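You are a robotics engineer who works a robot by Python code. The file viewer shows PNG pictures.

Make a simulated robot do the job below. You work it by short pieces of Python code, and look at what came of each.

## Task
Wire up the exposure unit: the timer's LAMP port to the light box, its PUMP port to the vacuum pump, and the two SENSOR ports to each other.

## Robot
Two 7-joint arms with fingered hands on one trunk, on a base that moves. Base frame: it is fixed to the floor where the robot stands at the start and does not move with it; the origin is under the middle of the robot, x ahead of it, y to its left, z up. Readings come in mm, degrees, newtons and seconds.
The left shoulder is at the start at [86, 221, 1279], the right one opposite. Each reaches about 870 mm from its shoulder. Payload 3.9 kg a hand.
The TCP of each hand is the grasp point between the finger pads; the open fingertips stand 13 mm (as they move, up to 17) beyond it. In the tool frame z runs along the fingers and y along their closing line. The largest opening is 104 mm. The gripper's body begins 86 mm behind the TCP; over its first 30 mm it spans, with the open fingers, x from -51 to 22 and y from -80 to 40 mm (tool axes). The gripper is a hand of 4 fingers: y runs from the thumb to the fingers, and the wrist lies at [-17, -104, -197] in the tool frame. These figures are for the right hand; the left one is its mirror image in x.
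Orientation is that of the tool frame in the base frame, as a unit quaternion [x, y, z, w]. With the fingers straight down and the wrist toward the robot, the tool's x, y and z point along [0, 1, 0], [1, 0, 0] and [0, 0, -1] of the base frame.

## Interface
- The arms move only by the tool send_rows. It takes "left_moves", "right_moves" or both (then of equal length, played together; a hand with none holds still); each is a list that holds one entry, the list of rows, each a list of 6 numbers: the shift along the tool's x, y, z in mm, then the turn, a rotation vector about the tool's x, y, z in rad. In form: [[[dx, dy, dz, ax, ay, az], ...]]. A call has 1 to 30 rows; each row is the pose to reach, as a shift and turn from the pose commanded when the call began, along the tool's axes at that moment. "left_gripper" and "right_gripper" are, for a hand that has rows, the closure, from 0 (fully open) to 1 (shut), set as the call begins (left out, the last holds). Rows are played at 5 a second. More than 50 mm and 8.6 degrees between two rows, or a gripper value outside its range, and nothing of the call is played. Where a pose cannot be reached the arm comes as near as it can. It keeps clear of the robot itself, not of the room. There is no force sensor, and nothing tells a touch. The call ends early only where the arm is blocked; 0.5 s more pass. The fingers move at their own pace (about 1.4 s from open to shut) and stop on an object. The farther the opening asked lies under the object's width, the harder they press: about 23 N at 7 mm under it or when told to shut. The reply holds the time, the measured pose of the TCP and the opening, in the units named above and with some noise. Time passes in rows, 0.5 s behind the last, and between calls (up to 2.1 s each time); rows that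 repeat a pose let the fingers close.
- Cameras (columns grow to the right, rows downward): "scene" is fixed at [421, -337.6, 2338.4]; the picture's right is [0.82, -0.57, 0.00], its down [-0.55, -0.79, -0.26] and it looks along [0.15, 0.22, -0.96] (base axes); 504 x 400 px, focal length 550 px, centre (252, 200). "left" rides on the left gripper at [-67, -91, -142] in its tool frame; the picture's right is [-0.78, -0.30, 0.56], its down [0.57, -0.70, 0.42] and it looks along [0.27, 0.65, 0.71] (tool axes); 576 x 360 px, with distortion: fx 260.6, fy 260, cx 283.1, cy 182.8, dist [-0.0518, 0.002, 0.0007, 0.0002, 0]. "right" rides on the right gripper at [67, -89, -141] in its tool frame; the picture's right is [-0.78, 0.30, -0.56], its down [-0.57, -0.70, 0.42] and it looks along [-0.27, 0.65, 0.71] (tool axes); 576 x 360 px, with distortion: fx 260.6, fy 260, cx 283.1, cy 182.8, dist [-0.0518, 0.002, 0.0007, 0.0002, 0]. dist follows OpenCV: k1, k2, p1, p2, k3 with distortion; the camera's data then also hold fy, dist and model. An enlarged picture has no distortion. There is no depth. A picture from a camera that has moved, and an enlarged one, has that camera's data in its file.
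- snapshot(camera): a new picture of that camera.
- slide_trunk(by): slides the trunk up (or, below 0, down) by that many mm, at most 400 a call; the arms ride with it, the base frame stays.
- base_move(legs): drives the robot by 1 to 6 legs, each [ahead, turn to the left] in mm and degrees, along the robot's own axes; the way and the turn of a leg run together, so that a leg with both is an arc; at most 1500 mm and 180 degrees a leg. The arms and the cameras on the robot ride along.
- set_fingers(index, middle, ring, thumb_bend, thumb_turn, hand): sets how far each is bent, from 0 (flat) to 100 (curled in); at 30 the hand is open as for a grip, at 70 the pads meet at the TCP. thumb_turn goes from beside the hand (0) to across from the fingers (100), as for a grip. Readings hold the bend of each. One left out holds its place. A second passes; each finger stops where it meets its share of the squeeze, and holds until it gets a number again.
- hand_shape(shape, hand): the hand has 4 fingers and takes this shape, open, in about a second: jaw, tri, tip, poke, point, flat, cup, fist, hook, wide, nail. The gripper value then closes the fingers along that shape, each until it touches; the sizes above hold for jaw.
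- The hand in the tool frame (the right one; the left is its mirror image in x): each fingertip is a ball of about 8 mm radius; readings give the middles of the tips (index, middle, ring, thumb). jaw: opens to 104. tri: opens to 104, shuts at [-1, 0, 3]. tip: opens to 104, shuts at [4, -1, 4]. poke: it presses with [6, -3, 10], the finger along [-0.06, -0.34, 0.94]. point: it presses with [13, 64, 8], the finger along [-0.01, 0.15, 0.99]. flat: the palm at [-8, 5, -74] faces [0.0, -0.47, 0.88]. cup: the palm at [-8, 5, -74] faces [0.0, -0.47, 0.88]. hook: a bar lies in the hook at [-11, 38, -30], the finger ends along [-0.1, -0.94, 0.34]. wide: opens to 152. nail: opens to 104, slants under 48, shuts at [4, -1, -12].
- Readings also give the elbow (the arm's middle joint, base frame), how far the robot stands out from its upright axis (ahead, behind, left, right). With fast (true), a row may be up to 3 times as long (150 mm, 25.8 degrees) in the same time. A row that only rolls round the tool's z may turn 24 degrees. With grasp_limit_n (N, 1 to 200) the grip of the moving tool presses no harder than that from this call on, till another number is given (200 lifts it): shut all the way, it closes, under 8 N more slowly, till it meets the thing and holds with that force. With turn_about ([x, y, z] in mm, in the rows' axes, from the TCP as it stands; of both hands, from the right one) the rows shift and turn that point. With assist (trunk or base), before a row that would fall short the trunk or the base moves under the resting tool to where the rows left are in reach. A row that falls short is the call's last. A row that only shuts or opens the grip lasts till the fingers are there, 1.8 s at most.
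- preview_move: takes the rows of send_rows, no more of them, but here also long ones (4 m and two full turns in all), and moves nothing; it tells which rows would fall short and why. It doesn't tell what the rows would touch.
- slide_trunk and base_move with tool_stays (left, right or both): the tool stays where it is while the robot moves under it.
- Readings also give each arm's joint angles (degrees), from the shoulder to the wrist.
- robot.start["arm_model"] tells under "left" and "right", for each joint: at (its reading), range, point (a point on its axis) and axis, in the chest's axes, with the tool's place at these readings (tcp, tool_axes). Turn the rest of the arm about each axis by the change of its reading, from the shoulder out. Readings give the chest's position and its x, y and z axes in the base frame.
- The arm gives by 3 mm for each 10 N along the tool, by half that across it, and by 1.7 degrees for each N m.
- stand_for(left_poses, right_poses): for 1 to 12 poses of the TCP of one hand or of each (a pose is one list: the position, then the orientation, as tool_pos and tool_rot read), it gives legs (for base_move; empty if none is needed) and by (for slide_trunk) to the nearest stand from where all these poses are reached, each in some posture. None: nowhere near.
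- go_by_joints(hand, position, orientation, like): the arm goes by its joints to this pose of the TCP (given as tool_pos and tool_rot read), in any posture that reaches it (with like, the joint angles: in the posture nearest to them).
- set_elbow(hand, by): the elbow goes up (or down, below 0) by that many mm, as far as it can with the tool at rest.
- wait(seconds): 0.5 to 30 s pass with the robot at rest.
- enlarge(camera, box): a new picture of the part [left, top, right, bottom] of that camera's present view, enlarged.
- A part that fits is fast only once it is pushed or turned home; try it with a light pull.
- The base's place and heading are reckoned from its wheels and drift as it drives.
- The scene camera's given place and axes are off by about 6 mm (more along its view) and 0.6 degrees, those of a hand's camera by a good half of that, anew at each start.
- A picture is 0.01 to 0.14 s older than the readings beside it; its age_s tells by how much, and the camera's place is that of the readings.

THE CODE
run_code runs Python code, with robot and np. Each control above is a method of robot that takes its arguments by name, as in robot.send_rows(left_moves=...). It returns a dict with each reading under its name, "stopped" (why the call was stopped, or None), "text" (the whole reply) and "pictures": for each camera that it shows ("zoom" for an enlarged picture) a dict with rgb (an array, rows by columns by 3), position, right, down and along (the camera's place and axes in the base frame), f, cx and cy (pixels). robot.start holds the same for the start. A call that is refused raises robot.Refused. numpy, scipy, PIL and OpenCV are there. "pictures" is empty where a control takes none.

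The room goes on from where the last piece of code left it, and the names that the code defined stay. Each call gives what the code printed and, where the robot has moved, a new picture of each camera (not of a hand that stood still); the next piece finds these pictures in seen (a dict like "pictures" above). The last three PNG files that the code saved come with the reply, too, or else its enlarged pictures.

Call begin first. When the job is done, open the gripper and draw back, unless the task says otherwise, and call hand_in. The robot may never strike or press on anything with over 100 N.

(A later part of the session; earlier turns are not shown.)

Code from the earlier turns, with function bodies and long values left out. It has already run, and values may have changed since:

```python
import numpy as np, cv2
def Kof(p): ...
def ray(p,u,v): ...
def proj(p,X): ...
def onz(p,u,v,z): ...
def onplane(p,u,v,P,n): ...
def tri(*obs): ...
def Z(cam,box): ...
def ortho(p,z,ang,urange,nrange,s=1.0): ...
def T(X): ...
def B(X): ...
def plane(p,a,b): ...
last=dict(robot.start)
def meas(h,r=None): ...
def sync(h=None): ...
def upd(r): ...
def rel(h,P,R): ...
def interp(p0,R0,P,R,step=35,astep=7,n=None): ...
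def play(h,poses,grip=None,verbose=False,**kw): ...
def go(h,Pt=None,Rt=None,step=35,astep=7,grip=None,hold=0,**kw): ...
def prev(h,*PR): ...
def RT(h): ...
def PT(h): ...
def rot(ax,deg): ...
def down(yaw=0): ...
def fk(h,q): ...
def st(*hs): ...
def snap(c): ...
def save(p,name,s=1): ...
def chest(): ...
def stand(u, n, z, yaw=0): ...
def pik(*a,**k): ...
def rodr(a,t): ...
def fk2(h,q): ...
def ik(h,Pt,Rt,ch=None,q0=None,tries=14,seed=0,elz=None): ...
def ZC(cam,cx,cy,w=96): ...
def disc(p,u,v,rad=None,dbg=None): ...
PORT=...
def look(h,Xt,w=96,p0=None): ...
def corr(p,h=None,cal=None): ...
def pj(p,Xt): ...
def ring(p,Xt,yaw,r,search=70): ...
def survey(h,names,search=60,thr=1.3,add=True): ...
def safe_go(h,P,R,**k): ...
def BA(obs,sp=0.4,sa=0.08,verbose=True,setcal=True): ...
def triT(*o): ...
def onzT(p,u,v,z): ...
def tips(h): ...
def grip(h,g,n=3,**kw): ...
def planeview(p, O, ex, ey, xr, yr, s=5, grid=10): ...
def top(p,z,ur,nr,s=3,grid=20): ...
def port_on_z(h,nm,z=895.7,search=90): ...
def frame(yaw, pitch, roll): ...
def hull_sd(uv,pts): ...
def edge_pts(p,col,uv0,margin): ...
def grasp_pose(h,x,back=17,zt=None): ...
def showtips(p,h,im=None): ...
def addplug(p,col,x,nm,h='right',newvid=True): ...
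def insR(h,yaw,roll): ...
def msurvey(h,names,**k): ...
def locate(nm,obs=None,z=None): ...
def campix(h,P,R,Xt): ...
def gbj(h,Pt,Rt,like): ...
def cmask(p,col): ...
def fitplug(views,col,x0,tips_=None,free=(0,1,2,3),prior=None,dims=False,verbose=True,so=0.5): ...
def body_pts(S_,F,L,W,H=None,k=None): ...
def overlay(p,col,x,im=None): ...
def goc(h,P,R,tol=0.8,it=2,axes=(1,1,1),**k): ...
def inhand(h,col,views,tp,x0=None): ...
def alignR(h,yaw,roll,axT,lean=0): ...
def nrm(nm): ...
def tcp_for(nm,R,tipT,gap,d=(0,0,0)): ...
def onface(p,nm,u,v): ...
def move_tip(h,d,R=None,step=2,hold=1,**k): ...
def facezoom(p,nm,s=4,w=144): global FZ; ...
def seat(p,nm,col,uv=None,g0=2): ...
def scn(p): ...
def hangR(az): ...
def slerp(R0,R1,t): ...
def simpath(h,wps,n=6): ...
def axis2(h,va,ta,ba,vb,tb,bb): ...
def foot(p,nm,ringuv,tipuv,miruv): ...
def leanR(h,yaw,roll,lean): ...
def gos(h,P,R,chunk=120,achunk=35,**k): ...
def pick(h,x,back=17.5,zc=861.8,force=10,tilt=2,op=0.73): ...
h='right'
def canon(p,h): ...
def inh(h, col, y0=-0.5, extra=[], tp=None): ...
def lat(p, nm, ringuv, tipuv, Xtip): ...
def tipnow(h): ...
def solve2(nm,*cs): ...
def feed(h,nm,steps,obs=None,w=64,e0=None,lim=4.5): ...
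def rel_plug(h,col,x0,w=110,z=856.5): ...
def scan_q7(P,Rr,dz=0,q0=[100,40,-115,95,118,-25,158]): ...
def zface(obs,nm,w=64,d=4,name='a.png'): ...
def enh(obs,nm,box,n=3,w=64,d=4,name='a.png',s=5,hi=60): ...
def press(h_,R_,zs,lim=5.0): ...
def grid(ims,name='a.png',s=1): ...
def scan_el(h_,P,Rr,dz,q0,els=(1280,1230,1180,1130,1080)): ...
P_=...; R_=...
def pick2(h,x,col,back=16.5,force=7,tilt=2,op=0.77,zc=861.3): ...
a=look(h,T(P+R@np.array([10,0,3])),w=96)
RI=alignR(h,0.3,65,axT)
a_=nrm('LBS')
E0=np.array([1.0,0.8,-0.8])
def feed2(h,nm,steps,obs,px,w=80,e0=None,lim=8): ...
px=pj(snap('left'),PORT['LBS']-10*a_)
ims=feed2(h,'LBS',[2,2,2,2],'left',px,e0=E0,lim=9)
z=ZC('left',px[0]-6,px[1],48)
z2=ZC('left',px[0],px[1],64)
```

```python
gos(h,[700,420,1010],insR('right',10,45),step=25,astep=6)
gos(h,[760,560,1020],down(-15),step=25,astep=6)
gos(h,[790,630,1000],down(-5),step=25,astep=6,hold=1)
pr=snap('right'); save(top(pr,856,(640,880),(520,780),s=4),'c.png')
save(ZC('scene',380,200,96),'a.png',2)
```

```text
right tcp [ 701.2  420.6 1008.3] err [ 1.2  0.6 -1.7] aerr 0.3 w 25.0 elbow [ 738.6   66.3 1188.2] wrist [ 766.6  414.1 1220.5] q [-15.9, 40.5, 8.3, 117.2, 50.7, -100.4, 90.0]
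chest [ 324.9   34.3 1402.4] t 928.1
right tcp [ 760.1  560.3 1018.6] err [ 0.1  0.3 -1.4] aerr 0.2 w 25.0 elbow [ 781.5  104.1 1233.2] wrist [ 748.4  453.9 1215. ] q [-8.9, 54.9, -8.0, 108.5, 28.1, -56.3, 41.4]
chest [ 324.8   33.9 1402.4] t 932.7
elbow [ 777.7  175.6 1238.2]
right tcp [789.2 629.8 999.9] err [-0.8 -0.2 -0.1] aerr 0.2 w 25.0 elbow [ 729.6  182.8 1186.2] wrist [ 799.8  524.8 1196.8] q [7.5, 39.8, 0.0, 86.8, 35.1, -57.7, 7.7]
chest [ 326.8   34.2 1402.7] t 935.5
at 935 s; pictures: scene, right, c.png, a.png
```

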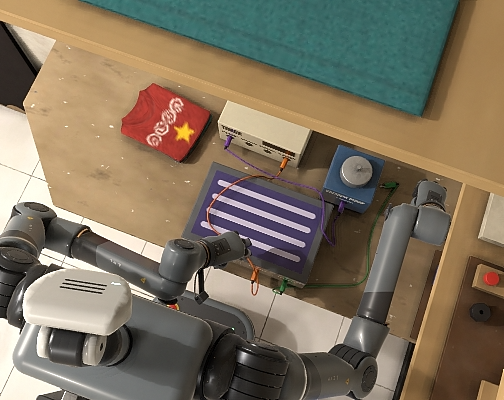

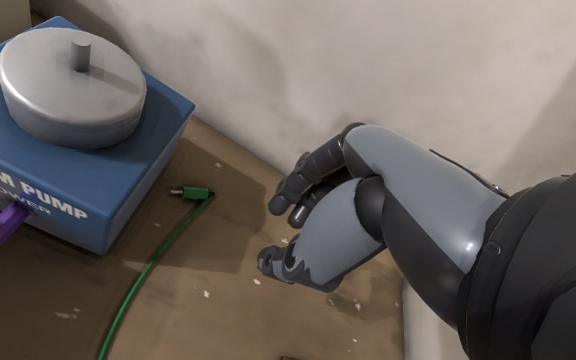

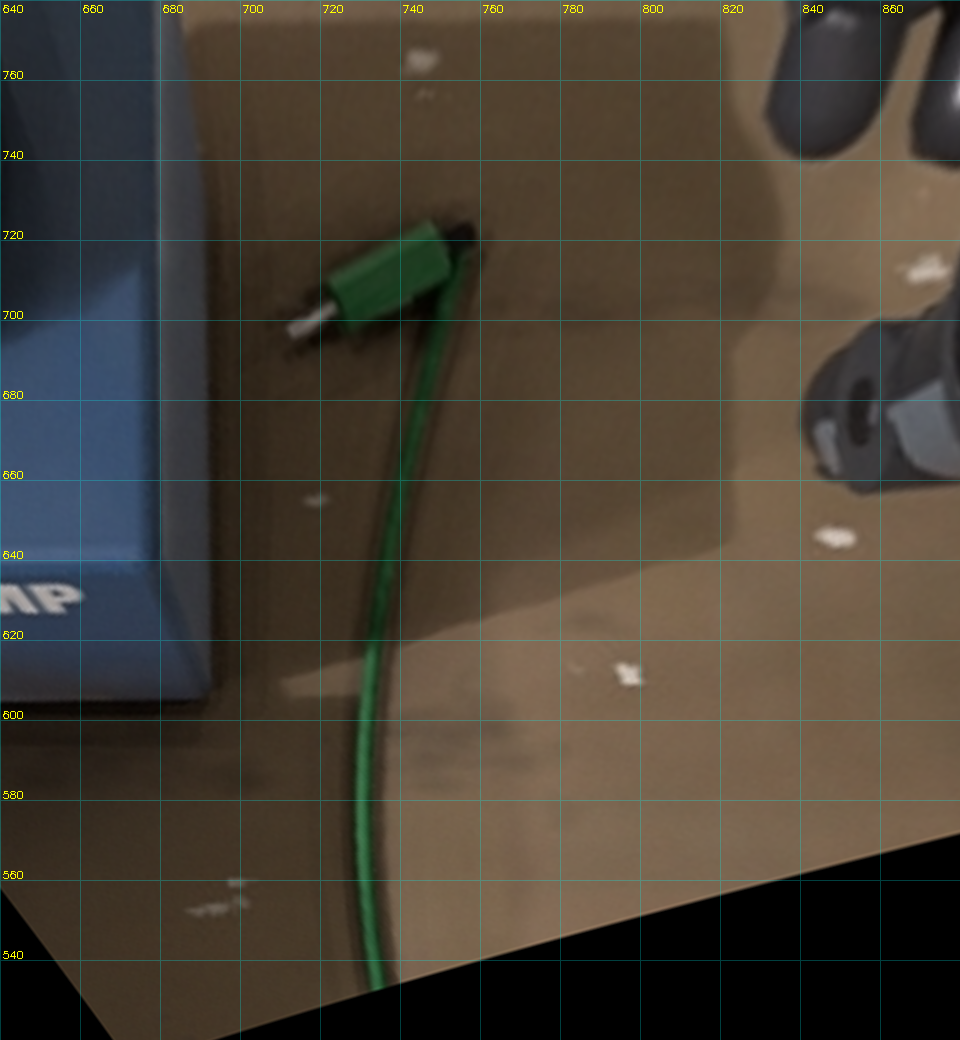

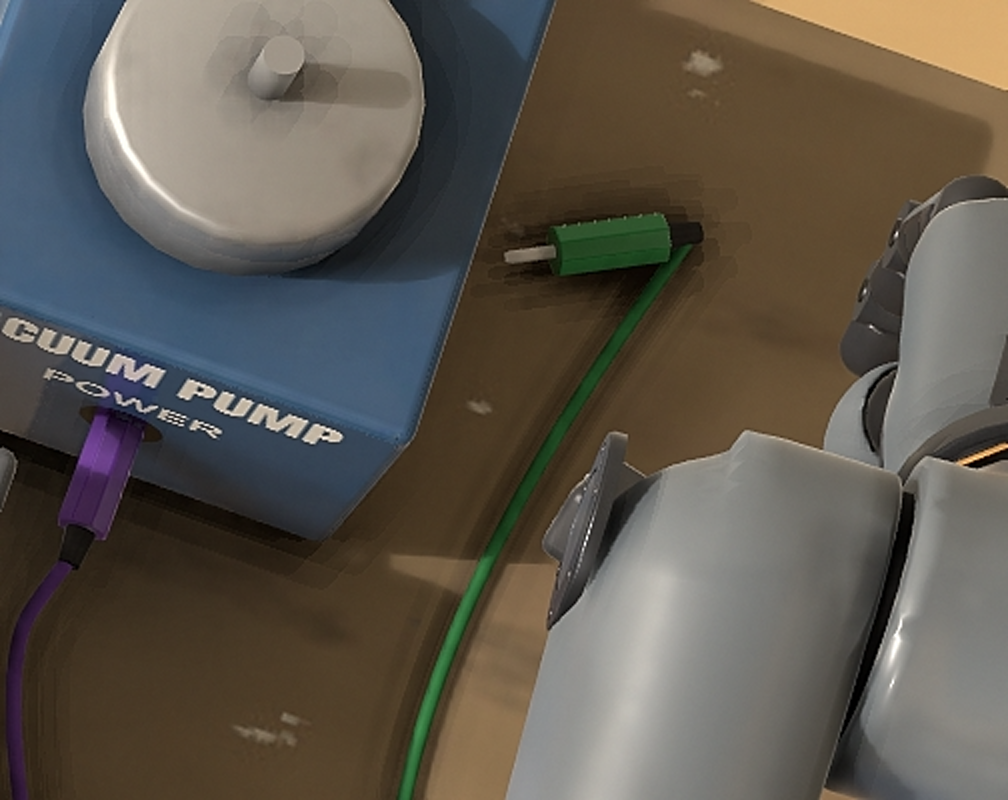

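```python
R=down(46)
print(prev(h,([756,668,940],R),([756,668,865],R),([850,520,865],R)).split('\n')[0])
gos(h,[760,668,950],R,step=25,astep=6,grip=0.93)
goc(h,[754.5,668,880],R,step=15,hold=1); st(h); tips(h)
a=look(h,[740,665,853],w=130); save(top(a,852.2,(700,790),(610,730),s=7,grid=10),'a.png')
P_,R_=meas(h); print([T(P_+R_@np.array(t)) for t in last['right_fingertips']])
```

```text
right hand would fall short: row 2, 3 (row 2: the arm is stretched; short by 43.0 mm and 0.0 degrees; another posture of the arm reaches the last pose; with assist the robot looks for a place from which the rows are in reach)
elbow [ 708.5  296.  1240.5]
right tcp [758.9 667.6 948.9] err [-1.1 -0.4 -1.1] aerr 0.4 w 8.2 elbow [ 701.3  297.9 1238.4] wrist [ 844.6  605.9 1146.1] q [33.4, 38.6, -4.0, 45.1, 71.7, -66.8, -68.6]
chest [ 324.9   33.5 1405.6] t 939.1
SHORT right 28.5 0.2
clock: 940.4
left_tool_pos: [504.4, -150.0, 1018.5]
left_tool_rot: [0.753, 0.658, -0.001, 0.002]
left_gripper_width: 27.9
left_shape: tri
left_bend: [59.0, 59.0, 95.0, 60.0, 100.0]
left_fingertips: [[-10.0, 21.9, 4.2], [10.6, 22.6, 4.1], [29.8, -7.5, -54.0], [-0.9, -22.9, 2.7]]
left_joint angles: [23.7, 30.2, -83.8, 128.1, -3.2, -74.8, 53.9]
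left_elbow: [173.8, 139.4, 1162.6]
right_tool_pos: [977.4, -245.5, 908.5]
right_tool_rot: [0.082, 0.997, 0.0, 0.001]
right_gripper_width: 8.2
right_shape: tri
right_bend: [68.0, 66.0, 95.0, 67.0, 100.0]
right_fingertips: [[7.3, 10.6, 3.8], [-11.1, 12.3, 4.2], [-29.7, -7.3, -54.3], [0.4, -12.1, 1.6]]
right_joint angles: [45.3, 37.4, -18.0, 20.5, 86.2, -60.0, -82.1]
right_elbow: [663.6, -362.7, 1271.6]
right hand out of reach, approached as far as the arm can: row 4 (row 4: the arm is stretched; short by 14.0 mm and 0.0 degrees)
right joints allow a turn about the tool's z of: [0.0, 0.0]
trunk travel left (down, up): [-855.0, 85.0]
robot x, y, heading: [210.5, -250.7, 36.0]
stands out: [680.0, 235.0, 393.0, 589.0]
chest position: [211.7, -248.6, 1403.9]
chest axes: [[0.8103, 0.586, 0.0], [-0.586, 0.8103, 0.0003], [0.0002, -0.0002, 1.0]]
Traceback (most recent call last):
  File "code240", line 4, in <module>
    goc(h,[754.5,668,880],R,step=15,hold=1); st(h); tips(h)
    ~~~^^^^^^^^^^^^^^^^^^^^^^^^^^^^^^^^^^^^
  File "code87", line 3, in goc
    go(h,P,R,**k)
    ~~^^^^^^^^^^^
  File "code7", line 41, in go
    return play(h,ps,grip,**kw)
  File "code7", line 34, in play
    print('SHORT',h,round(e,1),round(ea,1)); print(r['text']); sync(h); raise RuntimeError('short')
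                                                                        ^^^^^^^^^^^^^^^^^^^^^^^^^^^
RuntimeError: short
at 940 s; pictures: scene, right
```

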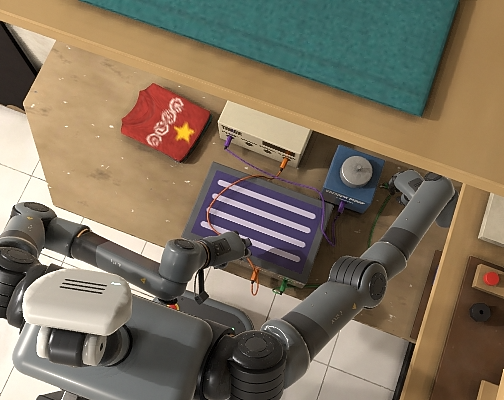

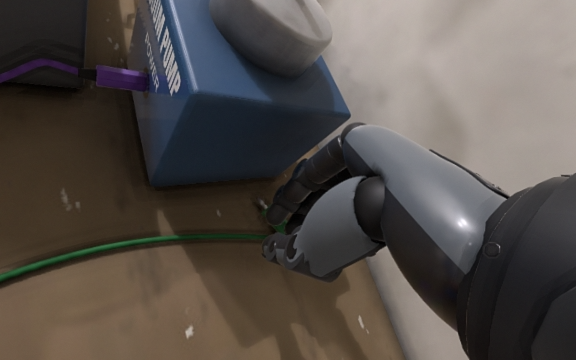

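```python
gos(h,[765,655,940],R)
gos('left',[380,500,1040],down(-50),step=25)
r=upd(robot.slide_trunk(by=-130.0,tool_stays='both')); print(r['stopped']); sync('left'); sync('right'); st('left'); st('right')
t=prev(h,([756,668,865],R),([850,520,865],R)).split('\n')[0]; print(t)
goc(h,[754.5,668,880],R,step=15,hold=1); st(h); tips(h)
a=look(h,[740,665,853],w=130); save(top(a,852.2,(700,790),(610,730),s=7,grid=10),'a.png')
P_,R_=meas(h); print([T(P_+R_@np.array(t)) for t in last['right_fingertips']])
```

```text
elbow [ 734.2  281.6 1253.1]
right tcp [764.2 653.2 939. ] err [-0.8 -1.8 -1. ] aerr 0.4 w 8.2 elbow [ 700.   286.  1227.1] wrist [ 851.5  592.9 1135.5] q [30.6, 37.1, 1.2, 47.5, 67.9, -69.0, -69.4]
chest [ 325.    33.4 1401.6] t 942.3
left tcp [ 378.1  500.2 1043.3] err [-1.9  0.2  3.3] aerr 0.2 w 27.9 elbow [ -31.5  298.3 1227.5] wrist [ 286.9  446.8 1239.2] q [40.3, 36.5, -68.3, 115.4, 30.6, -59.2, 33.6]
chest [ 325.5   35.3 1403.2] t 945.1
None
left tcp [ 379.4  500.3 1043.3] err [0. 0. 0.] aerr 0.0 w 27.9 elbow [ -34.4  335.3 1149.4] wrist [ 286.8  445.3 1238.6] q [50.7, 39.5, -58.1, 126.0, 45.4, -73.0, 36.0]
chest [ 325.1   33.9 1271.9] t 947.6
right tcp [765.4 653.6 939.9] err [0. 0. 0.] aerr 0.0 w 8.2 elbow [ 731.4  261.5 1103.7] wrist [ 851.9  592.9 1135.9] q [26.2, 42.8, 6.6, 70.9, 67.0, -82.4, -53.1]
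chest [ 325.1   33.9 1271.9] t 947.6
every row is in reach
right tcp [756.5 667.9 880.6] err [ 0.6  0.2 -0. ] aerr 0.3 w 8.2 elbow [ 713.   279.6 1097.5] wrist [ 842.8  607.2 1076.5] q [29.5, 39.2, 3.0, 59.8, 65.5, -75.5, -59.0]
chest [ 325.2   33.8 1271.9] t 950.8
tri 8.2 [68.0, 66.0, 95.0, 66.0, 100.0] [[7.3, 10.6, 3.8], [-11.1, 12.3, 4.2], [-29.9, -6.6, -53.5], [0.4, -12.1, 1.6]]
[array([743.8, 670.1, 876.8]), array([755.4, 684.5, 876.4]), array([782.1, 684.8, 934. ]), array([764.8, 659.2, 879. ])]
at 951 s; pictures: scene, right, left, a.png
```

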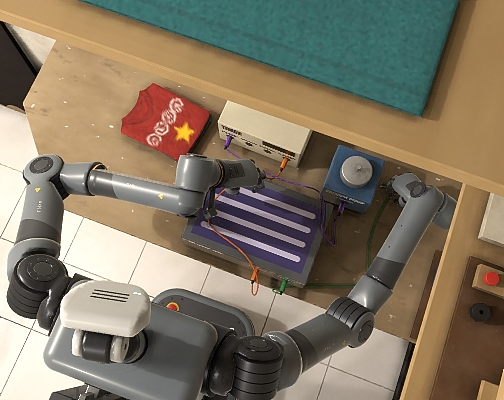

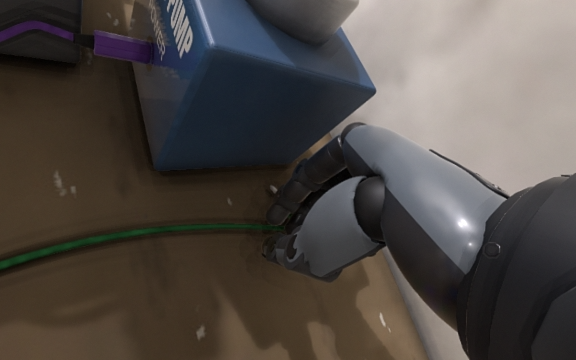

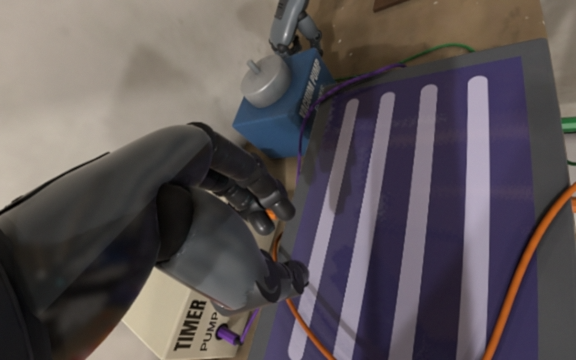

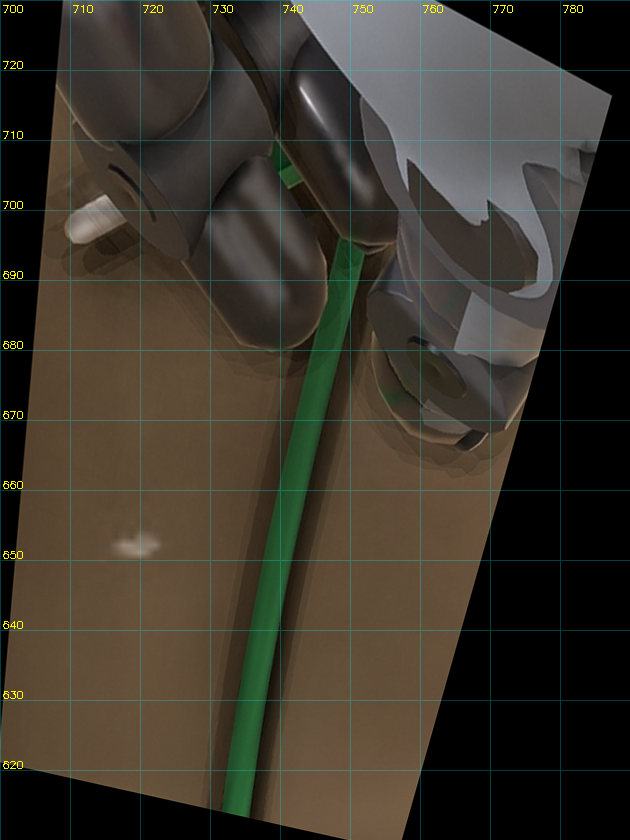

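```python
go(h,PT(h)+[-7.3,-15,0],R,hold=1); st(h)
go(h,PT(h)*[1,1,0]+[0,0,863.6],R,step=3,hold=1); st(h)
go(h,PT(h)+[20,-28,0],R,step=5,hold=1); st(h); a=ZC('scene',395,205,110)
go(h,PT(h)+[78,-115,0],R,step=8,hold=1); st(h); b=ZC('scene',395,225,110)
go(h,PT(h)+[0,0,25],R,step=4); gos(h,[850,520,990],down(-10),step=25,astep=6,grip=0.77)
pr=snap('right'); save(top(pr,856,(620,920),(380,720),s=3),'c.png'); grid([a,b],'a.png')
```

```text
right tcp [748.4 653.7 881. ] err [-0.2  1.   0.4] aerr 0.3 w 8.2 elbow [ 711.1  262.3 1088.6] wrist [ 834.8  593.2 1076.8] q [24.8, 38.9, 4.1, 67.1, 65.0, -76.2, -55.9]
chest [ 325.1   34.6 1271.9] t 951.7
right tcp [745.7 654.5 863.7] err [-2.9  1.8  0.1] aerr 0.3 w 9.1 elbow [ 712.5  267.6 1084.9] wrist [ 834.1  592.8 1059.4] q [25.2, 38.0, 3.5, 64.3, 64.9, -74.4, -57.9]
chest [ 325.    33.8 1271.9] t 953.5
right tcp [767.9 625.8 864.7] err [-0.7  1.1  1.1] aerr 0.4 w 8.1 elbow [ 721.3  236.2 1076.5] wrist [ 854.6  563.6 1059.5] q [19.4, 39.6, 6.7, 69.7, 66.8, -75.8, -58.8]
chest [ 324.7   34.2 1272.1] t 955.4
right tcp [844.7 510.6 864.5] err [-1.9  0.8  0.9] aerr 0.5 w 9.0 elbow [ 751.4  143.9 1073. ] wrist [ 933.   449.1 1059.3] q [0.5, 44.0, 19.9, 81.0, 74.7, -81.1, -65.4]
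chest [ 324.9   34.6 1272. ] t 959.8
right tcp [849.7 521.2 989.3] err [-0.3  1.2 -0.7] aerr 0.5 w 25.6 elbow [ 733.5  108.8 1054.9] wrist [ 849.9  414.4 1185.7] q [-6.5, 38.5, 25.3, 111.5, 40.2, -79.0, 4.3]
chest [ 325.9   34.7 1272.4] t 964.2
at 964 s; pictures: scene, right, c.png, a.png
```

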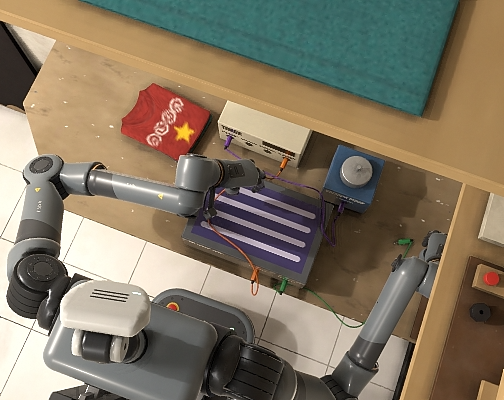

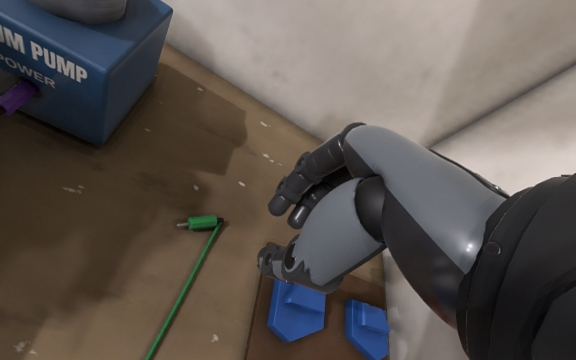

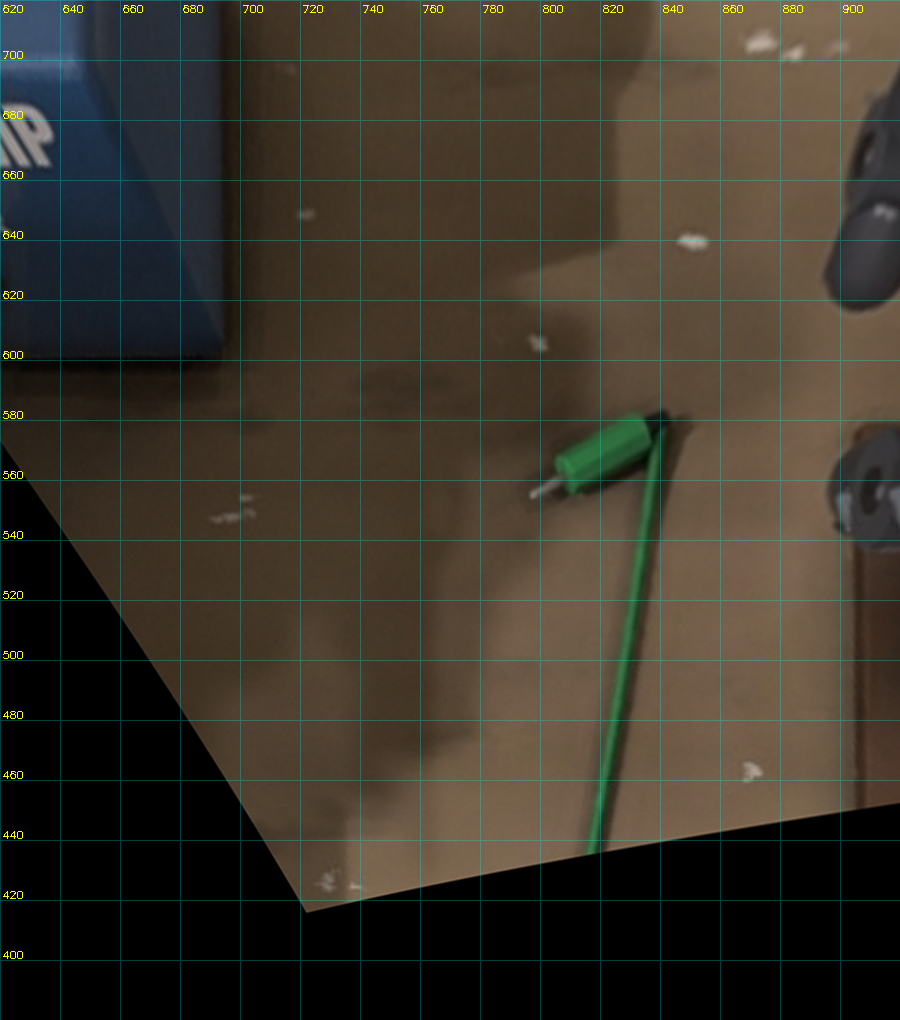

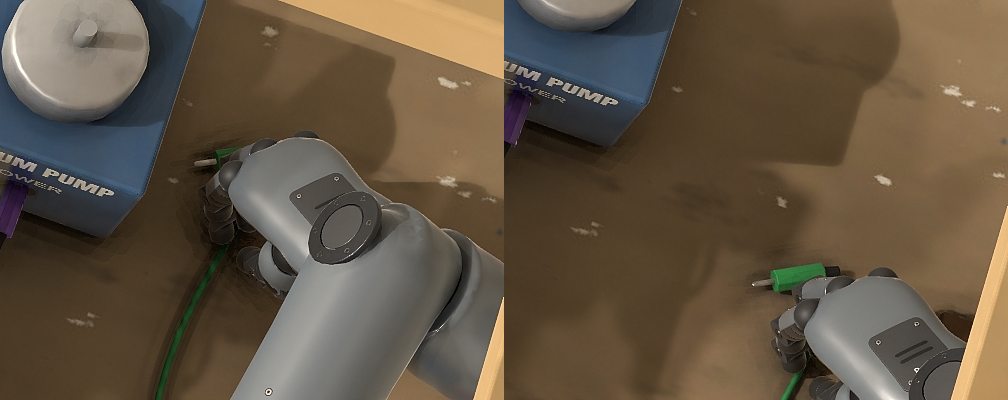

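```python
upd(robot.set_elbow(hand='right',by=60.0))
gos(h,[823,570,930],down(31),step=25,astep=6,hold=1)
a=look(h,[818,566,857],w=110)
xg=fitplug([a],'green',[809,561,856.5,121,0,0],free=(0,1,3)); save(overlay(a,'green',xg),'b.png',2)
tipT,axT=pick2(h,xg,'green',back=13.3,force=6,op=0.795)
```

```text
right tcp [824.1 570.  929.3] err [ 1.1 -0.  -0.7] aerr 0.4 w 25.6 elbow [ 789.   150.8 1118. ] wrist [ 892.1  490.2 1124.8] q [1.7, 56.4, 8.3, 88.9, 77.7, -67.4, -37.3]
chest [ 326.    34.5 1272.6] t 967.9
green S [806.2 558.4 856.5] ypr [120.   0.   0.] dims  tip [794.3 551.5 856.5] [215] off 
right tcp [818.2 566.1 904.9] err [ 0.5  1.1 -1.4] aerr 0.7 w 23.5 elbow [ 783.5  149.9 1111.3] wrist [ 883.8  489.4 1104.9] q [1.1, 55.3, 6.1, 88.8, 75.1, -66.0, -35.6]
chest [ 326.1   34.7 1272.6] t 968.5
right tcp [818.5 565.  877.5] err [ 0.5  1.1 -0.5] aerr 0.5 w 21.6 elbow [ 778.3  149.9 1100.7] wrist [ 883.4  488.4 1077.5] q [1.5, 53.4, 4.3, 86.0, 74.3, -63.7, -38.1]
chest [ 326.    34.5 1272.6] t 969.9
plug [807.  556.4 856.5 121.2] tool shoulder [14.1 -1.2 21.1] at x=0 [ 0.  -0.8 21. ] axis [1.0, -0.03, 0.01]
trim [ -0.1  -1.7 -16.2]
right tcp [817.5 563.6 862.8] err [-0.4  1.4  1. ] aerr 0.6 w 23.9 elbow [ 773.6  153.7 1098.2] wrist [ 882.9  487.1 1061.1] q [1.7, 52.2, 3.4, 84.3, 73.9, -62.4, -39.5]
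chest [ 325.9   34.5 1272.6] t 972.4
plug [806.5 558.5 856.5 121.8] tool shoulder [12.   1.1  6.3] at x=0 [0.  1.6 6.3] axis [1.0, -0.04, 0.01]
right tcp [815.4 565.2 863.1] err [-2.5  3.   1.3] aerr 0.7 w 6.7 elbow [ 776.   155.1 1097.8] wrist [ 881.8  487.2 1062.8] q [1.9, 52.2, 3.4, 84.3, 73.9, -62.4, -39.5]
chest [ 325.    33.6 1272.7] t 974.3
tri 6.7 [66.0, 67.0, 100.0, 67.0, 100.0] [[7.7, 12.1, 3.8], [-11.5, 10.8, 4.6], [-29.9, -6.9, -62.4], [0.1, -15.0, 2.9]]
right tcp [817.6 562.1 885.8] err [-0.3 -0.1 -1. ] aerr 0.6 w 6.6 elbow [ 777.2  147.1 1104.2] wrist [ 882.8  485.2 1085.3] q [0.7, 53.9, 5.1, 87.4, 74.4, -64.3, -37.2]
chest [ 325.6   33.9 1273.4] t 975.8
tri 6.6 [66.0, 67.0, 100.0, 67.0, 100.0] [[7.7, 12.3, 5.1], [-11.5, 10.8, 4.6], [-30.1, -5.2, -64.1], [0.1, -15.0, 2.9]]
shoulder [11.7 -0.5  5.4] axis [0.999, 0.03, -0.045] at x=0 [ 0.  -0.9  6. ] yaw/pitch [-1.7  2.6]
at 976 s; pictures: scene, right, b.png, a.png
```

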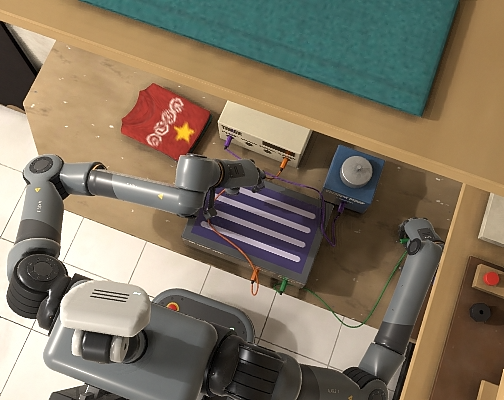

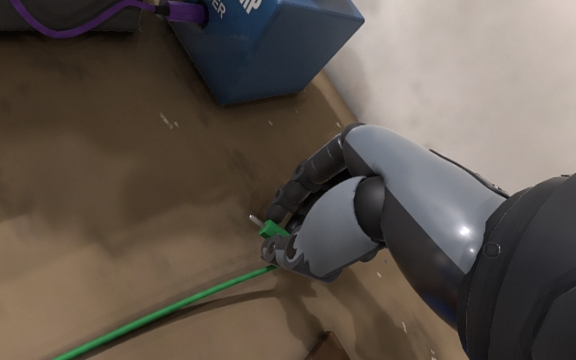

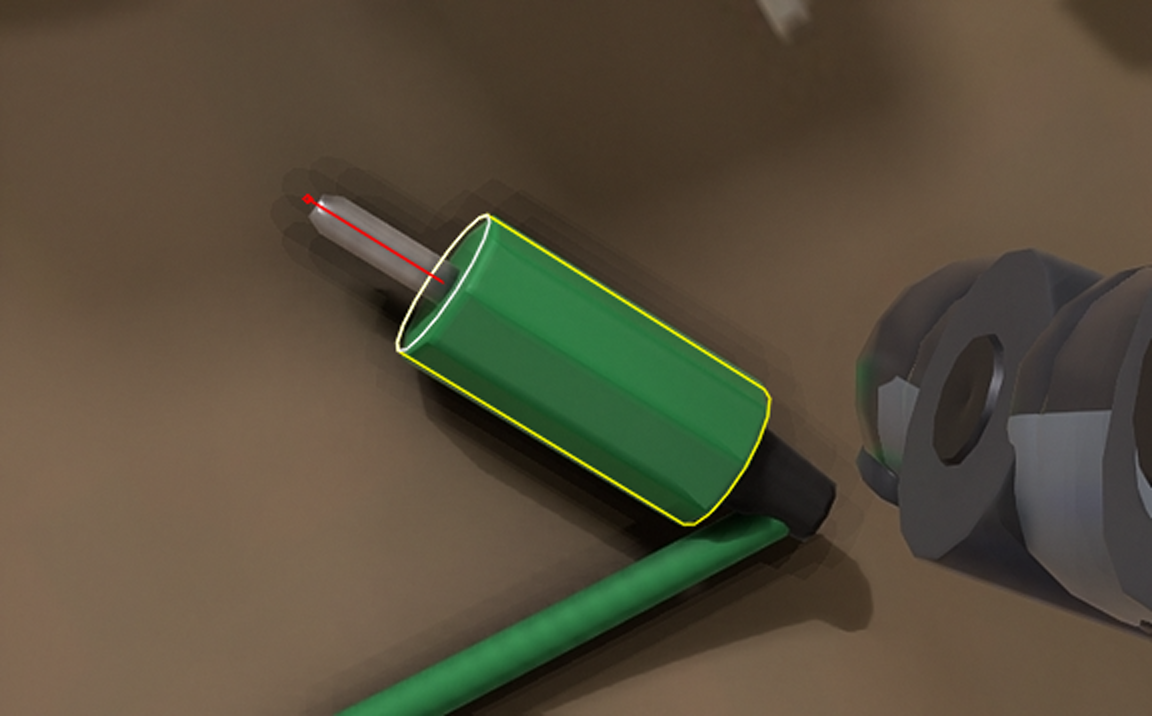

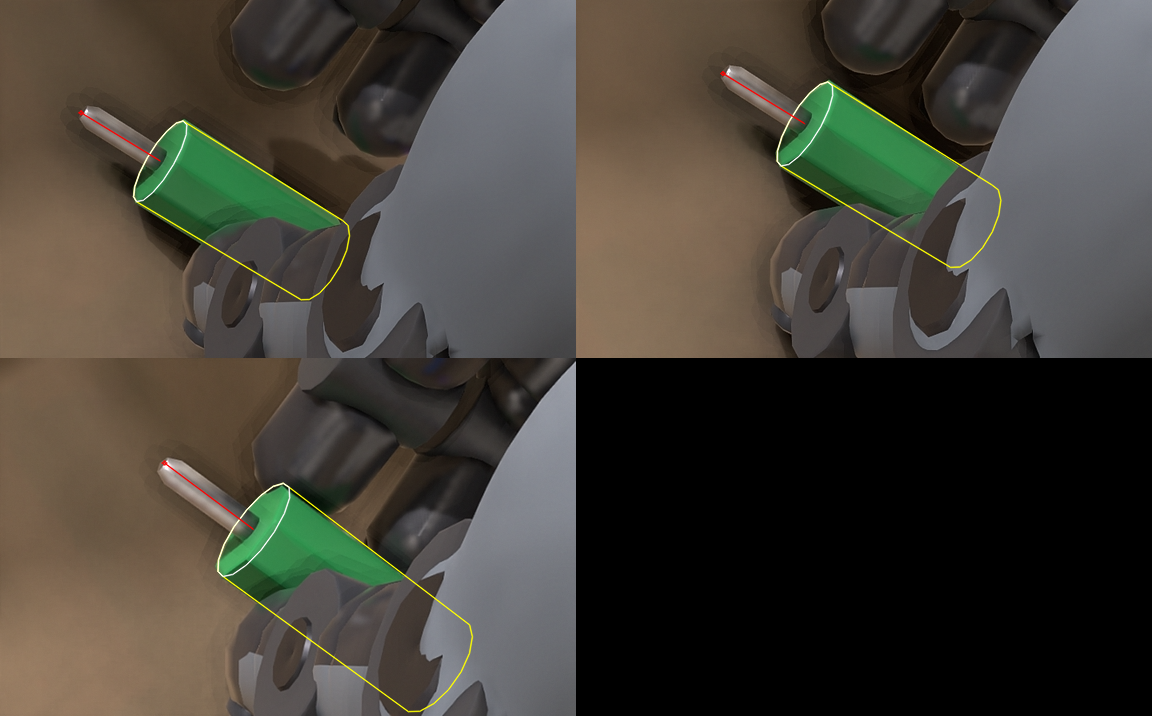

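```python
for dz in (-50,0,60):
    for roll in (18,24):
        print(dz,roll); print('\n'.join(scan_el(h,[472,695,988],leanR('right',-2,roll,6.5),dz,[60,60,-60,95,70,-100,150],els=(1280,1220,1150))))
print('pump'); print('\n'.join(scan_el(h,[688,712,973],leanR('right',0.5,18,6.5),0,[40,60,-40,90,67,-100,130],els=(1230,1150))))
```

```text
-50 18
m19 e[654, 395, 1279] q[90, 49, -92, 87, 85, -87, 153]
m20 e[663, 394, 1240] q[81, 48, -79, 87, 77, -95, 152]
m11 e[660, 390, 1189] q[70, 44, -64, 86, 65, -104, 148]
-50 24
m20 e[671, 387, 1276] q[88, 52, -90, 89, 87, -84, 151]
m21 e[678, 386, 1236] q[78, 51, -76, 88, 79, -91, 150]
m14 e[674, 382, 1184] q[67, 46, -60, 87, 67, -100, 147]
0 18
m19 e[656, 396, 1278] q[79, 46, -85, 85, 76, -89, 153]
m18 e[659, 390, 1234] q[70, 43, -71, 84, 66, -96, 150]
m9 e[644, 379, 1178] q[59, 36, -55, 82, 51, -105, 144]
0 24
m20 e[673, 388, 1276] q[77, 49, -82, 87, 78, -85, 152]
m22 e[674, 382, 1231] q[67, 46, -68, 86, 68, -93, 149]
m13 e[658, 372, 1176] q[57, 39, -52, 84, 54, -102, 144]
60 18
m21 e[649, 389, 1272] q[67, 40, -76, 79, 63, -90, 151]
m16 e[638, 374, 1223] q[56, 34, -60, 77, 50, -98, 145]
m8 e[581, 346, 1155] q[45, 18, -34, 71, 20, -107, 129]
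60 24
m22 e[665, 381, 1271] q[65, 43, -73, 81, 66, -86, 149]
m20 e[653, 367, 1221] q[55, 37, -57, 80, 53, -94, 144]
m11 e[605, 344, 1160] q[44, 23, -35, 75, 30, -104, 132]
pump
m30 e[740, 336, 1236] q[60, 61, -66, 78, 64, -84, 125]
m20 e[722, 329, 1174] q[47, 51, -42, 75, 47, -94, 118]
at 976 s; pictures: none, as the robot has not moved
```

```python
RT18=leanR('right',-2,18,6.5); RT45=leanR('right',0,48,6.5)
W=[([790,520,950],down(5)),([740,470,1010],slerp(down(5),RT45,0.55)),([670,450,1050],RT45),([570,490,1060],rot('z',5)@leanR('right',0,55,6)),([495,610,1045],RT45),([478,695,1008],RT18)]
gos('left',[300,620,1050],down(-50),step=30); gos('left',[300,725,1035],down(-50),step=30)
print(campix('left',PT('left'),RT('left'),[470,700,982]))
simpath(h,W); t=prev(h,*W).split('\n')[0]; print(t)
if 'every row' in t:
    for w_ in W[:4]: gos(h,*w_,step=20,astep=6,chunk=200,achunk=70)
    tips(h)
```

```text
left tcp [ 298.9  618.4 1048.2] err [-1.1 -1.6 -1.8] aerr 0.1 w 27.9 elbow [ -52.8  335.9 1176.4] wrist [ 207.6  563.4 1245.6] q [53.4, 44.5, -50.1, 108.3, 61.5, -65.7, 15.3]
chest [ 325.3   34.2 1273.4] t 977.9
left tcp [ 298.6  723.5 1034.2] err [-1.4 -1.5 -0.8] aerr 0.2 w 27.9 elbow [  10.   378.  1194.3] wrist [ 207.5  667.7 1230.5] q [63.3, 32.2, -51.3, 77.6, 68.5, -61.4, -1.5]
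chest [ 324.3   32.9 1272.9] t 979.3
(array([381.,  85.]), array([ 274.,  616., 1176.]))
[790 520 950] m 29 [-18.  57.  12. 115.  55. -59.   6.] elbow [ 792.   67. 1124.] wrist [ 816.  417. 1147.]
[ 740  470 1010] m 19 [-28.  75.  20. 125.  70. -75.  74.] elbow [ 827.   63. 1212.] wrist [ 778.  412. 1222.]
[ 670  450 1050] m 13 [-31.  82.  29. 131.  93. -83. 124.] elbow [ 833.   70. 1251.] wrist [ 744.  411. 1257.]
[ 570  490 1060] m 14 [  7. 100. -11. 130. 108. -66. 128.] elbow [ 829.  153. 1322.] wrist [ 672.  461. 1257.]
[ 495  610 1045] m 26 [ 68.  77. -70. 114.  94. -70. 146.] elbow [ 780.  293. 1303.] wrist [ 569.  571. 1252.]
[ 478  695 1008] m 20 [ 83.  48. -87.  86.  79. -88. 152.] elbow [ 660.  393. 1297.] wrist [ 437.  657. 1224.]
every row is in reach
right tcp [789.6 520.1 950.3] err [-0.4  0.1  0.3] aerr 0.6 w 6.6 elbow [ 776.2   67.9 1099.1] wrist [ 814.4  416.8 1146.4] q [-16.6, 51.0, 14.3, 115.1, 52.2, -63.2, 3.6]
chest [ 324.7   34.7 1273. ] t 980.8
right tcp [ 738.8  470.4 1010.6] err [-1.2  0.4  0.6] aerr 0.4 w 5.7 elbow [ 766.    91.4 1085.9] wrist [ 777.5  412.2 1222.4] q [-11.9, 47.5, 20.2, 125.5, 52.6, -98.6, 63.5]
chest [ 324.6   34.7 1272.8] t 983.3
right tcp [ 668.8  450.8 1051.3] err [-1.2  0.8  1.3] aerr 0.6 w 6.5 elbow [ 814.4   78.4 1168.3] wrist [ 743.8  409.7 1257.2] q [-18.9, 65.6, 23.8, 132.3, 83.2, -97.6, 123.6]
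chest [ 324.9   33.6 1273.8] t 985.3
right tcp [ 568.2  491.2 1061.2] err [-1.8  1.2  1.2] aerr 0.2 w 6.5 elbow [ 816.   153.1 1165.4] wrist [ 669.9  461.6 1257.5] q [1.6, 68.6, 4.3, 130.8, 88.7, -93.7, 132.0]
chest [ 324.4   34.2 1272.2] t 987.0
tri 6.5 [67.0, 67.0, 100.0, 67.0, 100.0] [[8.4, 12.0, 4.2], [-11.0, 11.1, 4.3], [-29.8, -4.0, -63.8], [0.1, -15.0, 2.9]]
at 987 s; pictures: scene, right, left
```

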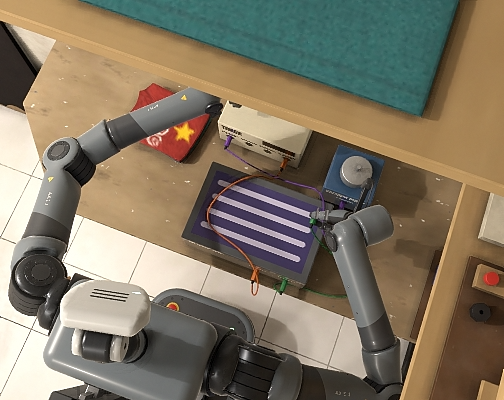

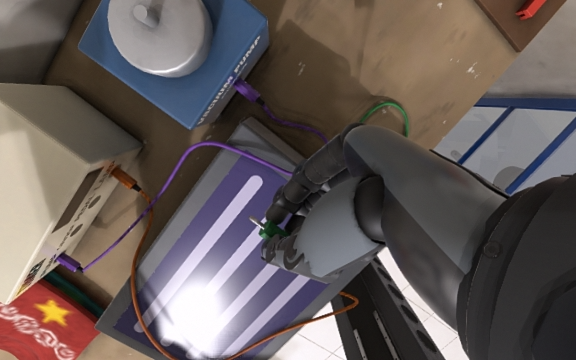

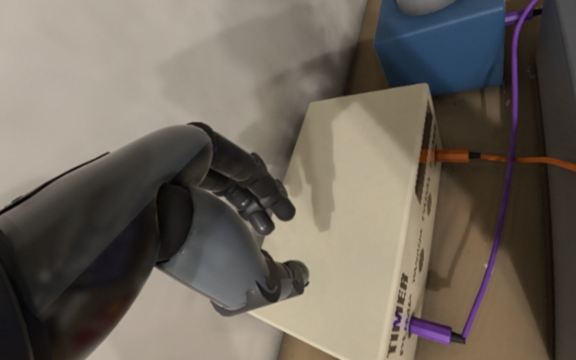

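```python
gos(h,*W[4],step=15,astep=6,chunk=200,achunk=70)
e=T(last['right_elbow'])
if e[2]<1215: upd(robot.set_elbow(hand='right',by=float(1225-e[2])))
s0=ZC('scene',300,250,150)
gos(h,[480,700,1005],RT18,step=12,astep=5,chunk=200,achunk=70,hold=1); tips(h)
s1=ZC('scene',300,250,150); grid([s0,s1],'c.png')
b=look('left',PT(h)+[0,5,-8],w=110)
P,R=meas(h); a=look(h,T(P+R@np.array([10,0,3])),w=110)
save(a,'a.png',2); save(b,'b.png',2)
```

```text
right tcp [ 496.4  611.  1046.9] err [1.4 1.  1.9] aerr 0.5 w 8.3 elbow [ 754.6  282.9 1161.9] wrist [ 569.2  571.2 1253.3] q [35.8, 55.7, -27.4, 112.0, 73.0, -96.4, 143.6]
chest [ 324.8   34.  1272.8] t 989.6
right tcp [ 480.2  701.1 1007.2] err [0.2 1.1 2.2] aerr 0.4 w 7.2 elbow [ 659.2  387.4 1219.5] wrist [ 440.7  662.1 1224.4] q [66.1, 42.3, -63.3, 83.2, 61.4, -101.0, 146.8]
chest [ 325.9   33.7 1274.3] t 993.0
tri 7.2 [67.0, 67.0, 100.0, 67.0, 100.0] [[8.4, 12.0, 4.2], [-11.0, 11.1, 4.3], [-29.8, -4.0, -63.8], [0.1, -15.0, 2.9]]
at 993 s; pictures: scene, right, c.png, a.png, b.png
```

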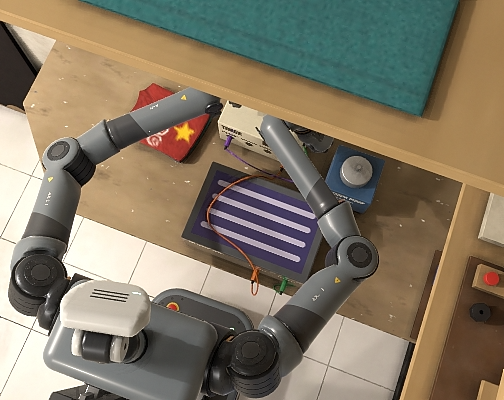

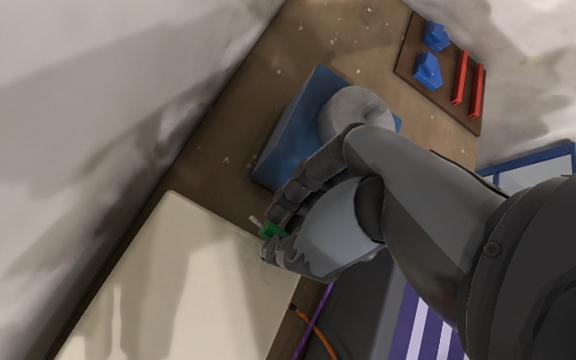

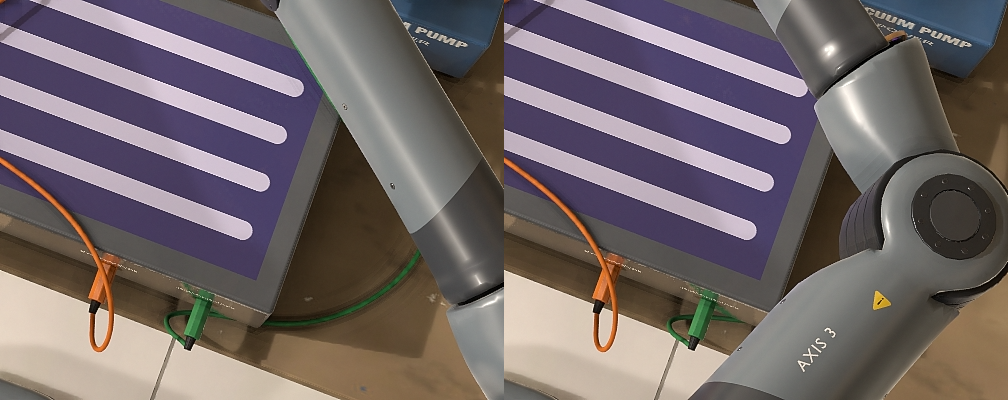

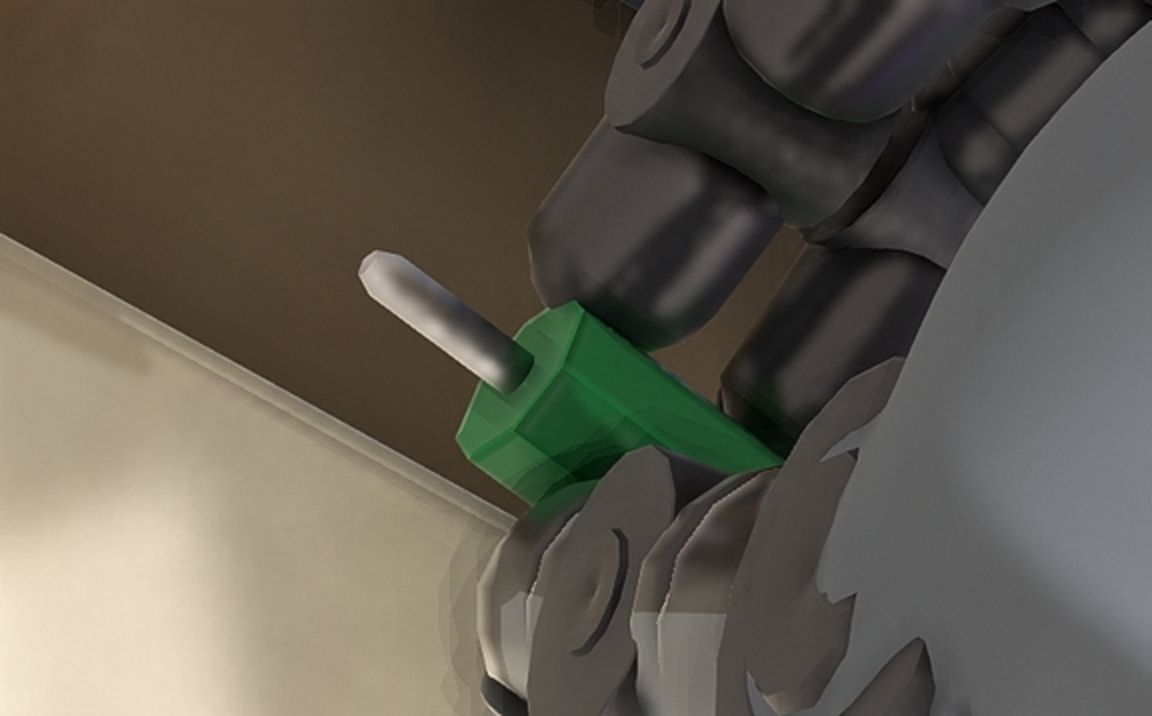

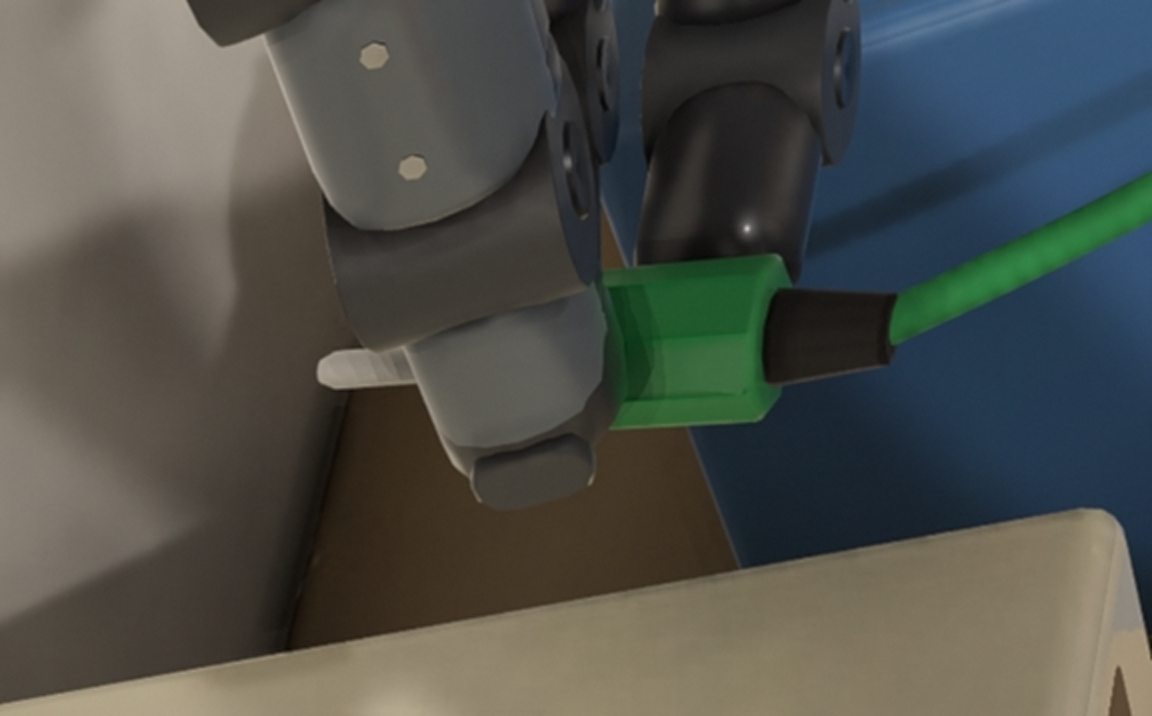

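```python
pl=snap('left'); save(pl,'l.png',2)
print([onzT(a,*uv,975) for uv in [(10,122),(150,198),(245,255)]], [onzT(b,*uv,975) for uv in [(20,348),(300,295),(530,257)]])
print([onzT(b,*uv,978) for uv in [(20,348),(300,295),(530,257)]])
print(triT((a,368/2,263/2),(b,319/2,372/2)))
save(ZC('scene',310,235,130),'a.png',2)
```

```text
[array([474.6, 747.2, 975. ]), array([474.1, 722.7, 975. ]), array([473. , 705.1, 975. ])] [array([473.1, 773.6, 975. ]), array([471.8, 706.9, 975. ]), array([469.6, 664.4, 975. ])]
[array([470.1, 771.3, 978. ]), array([468.8, 705.6, 978. ]), array([466.7, 663.7, 978. ])]
(array([ 479.1,  727.2, 1004.9]), array([0.1, 0.1]))
at 993 s; pictures: l.png, a.png
```

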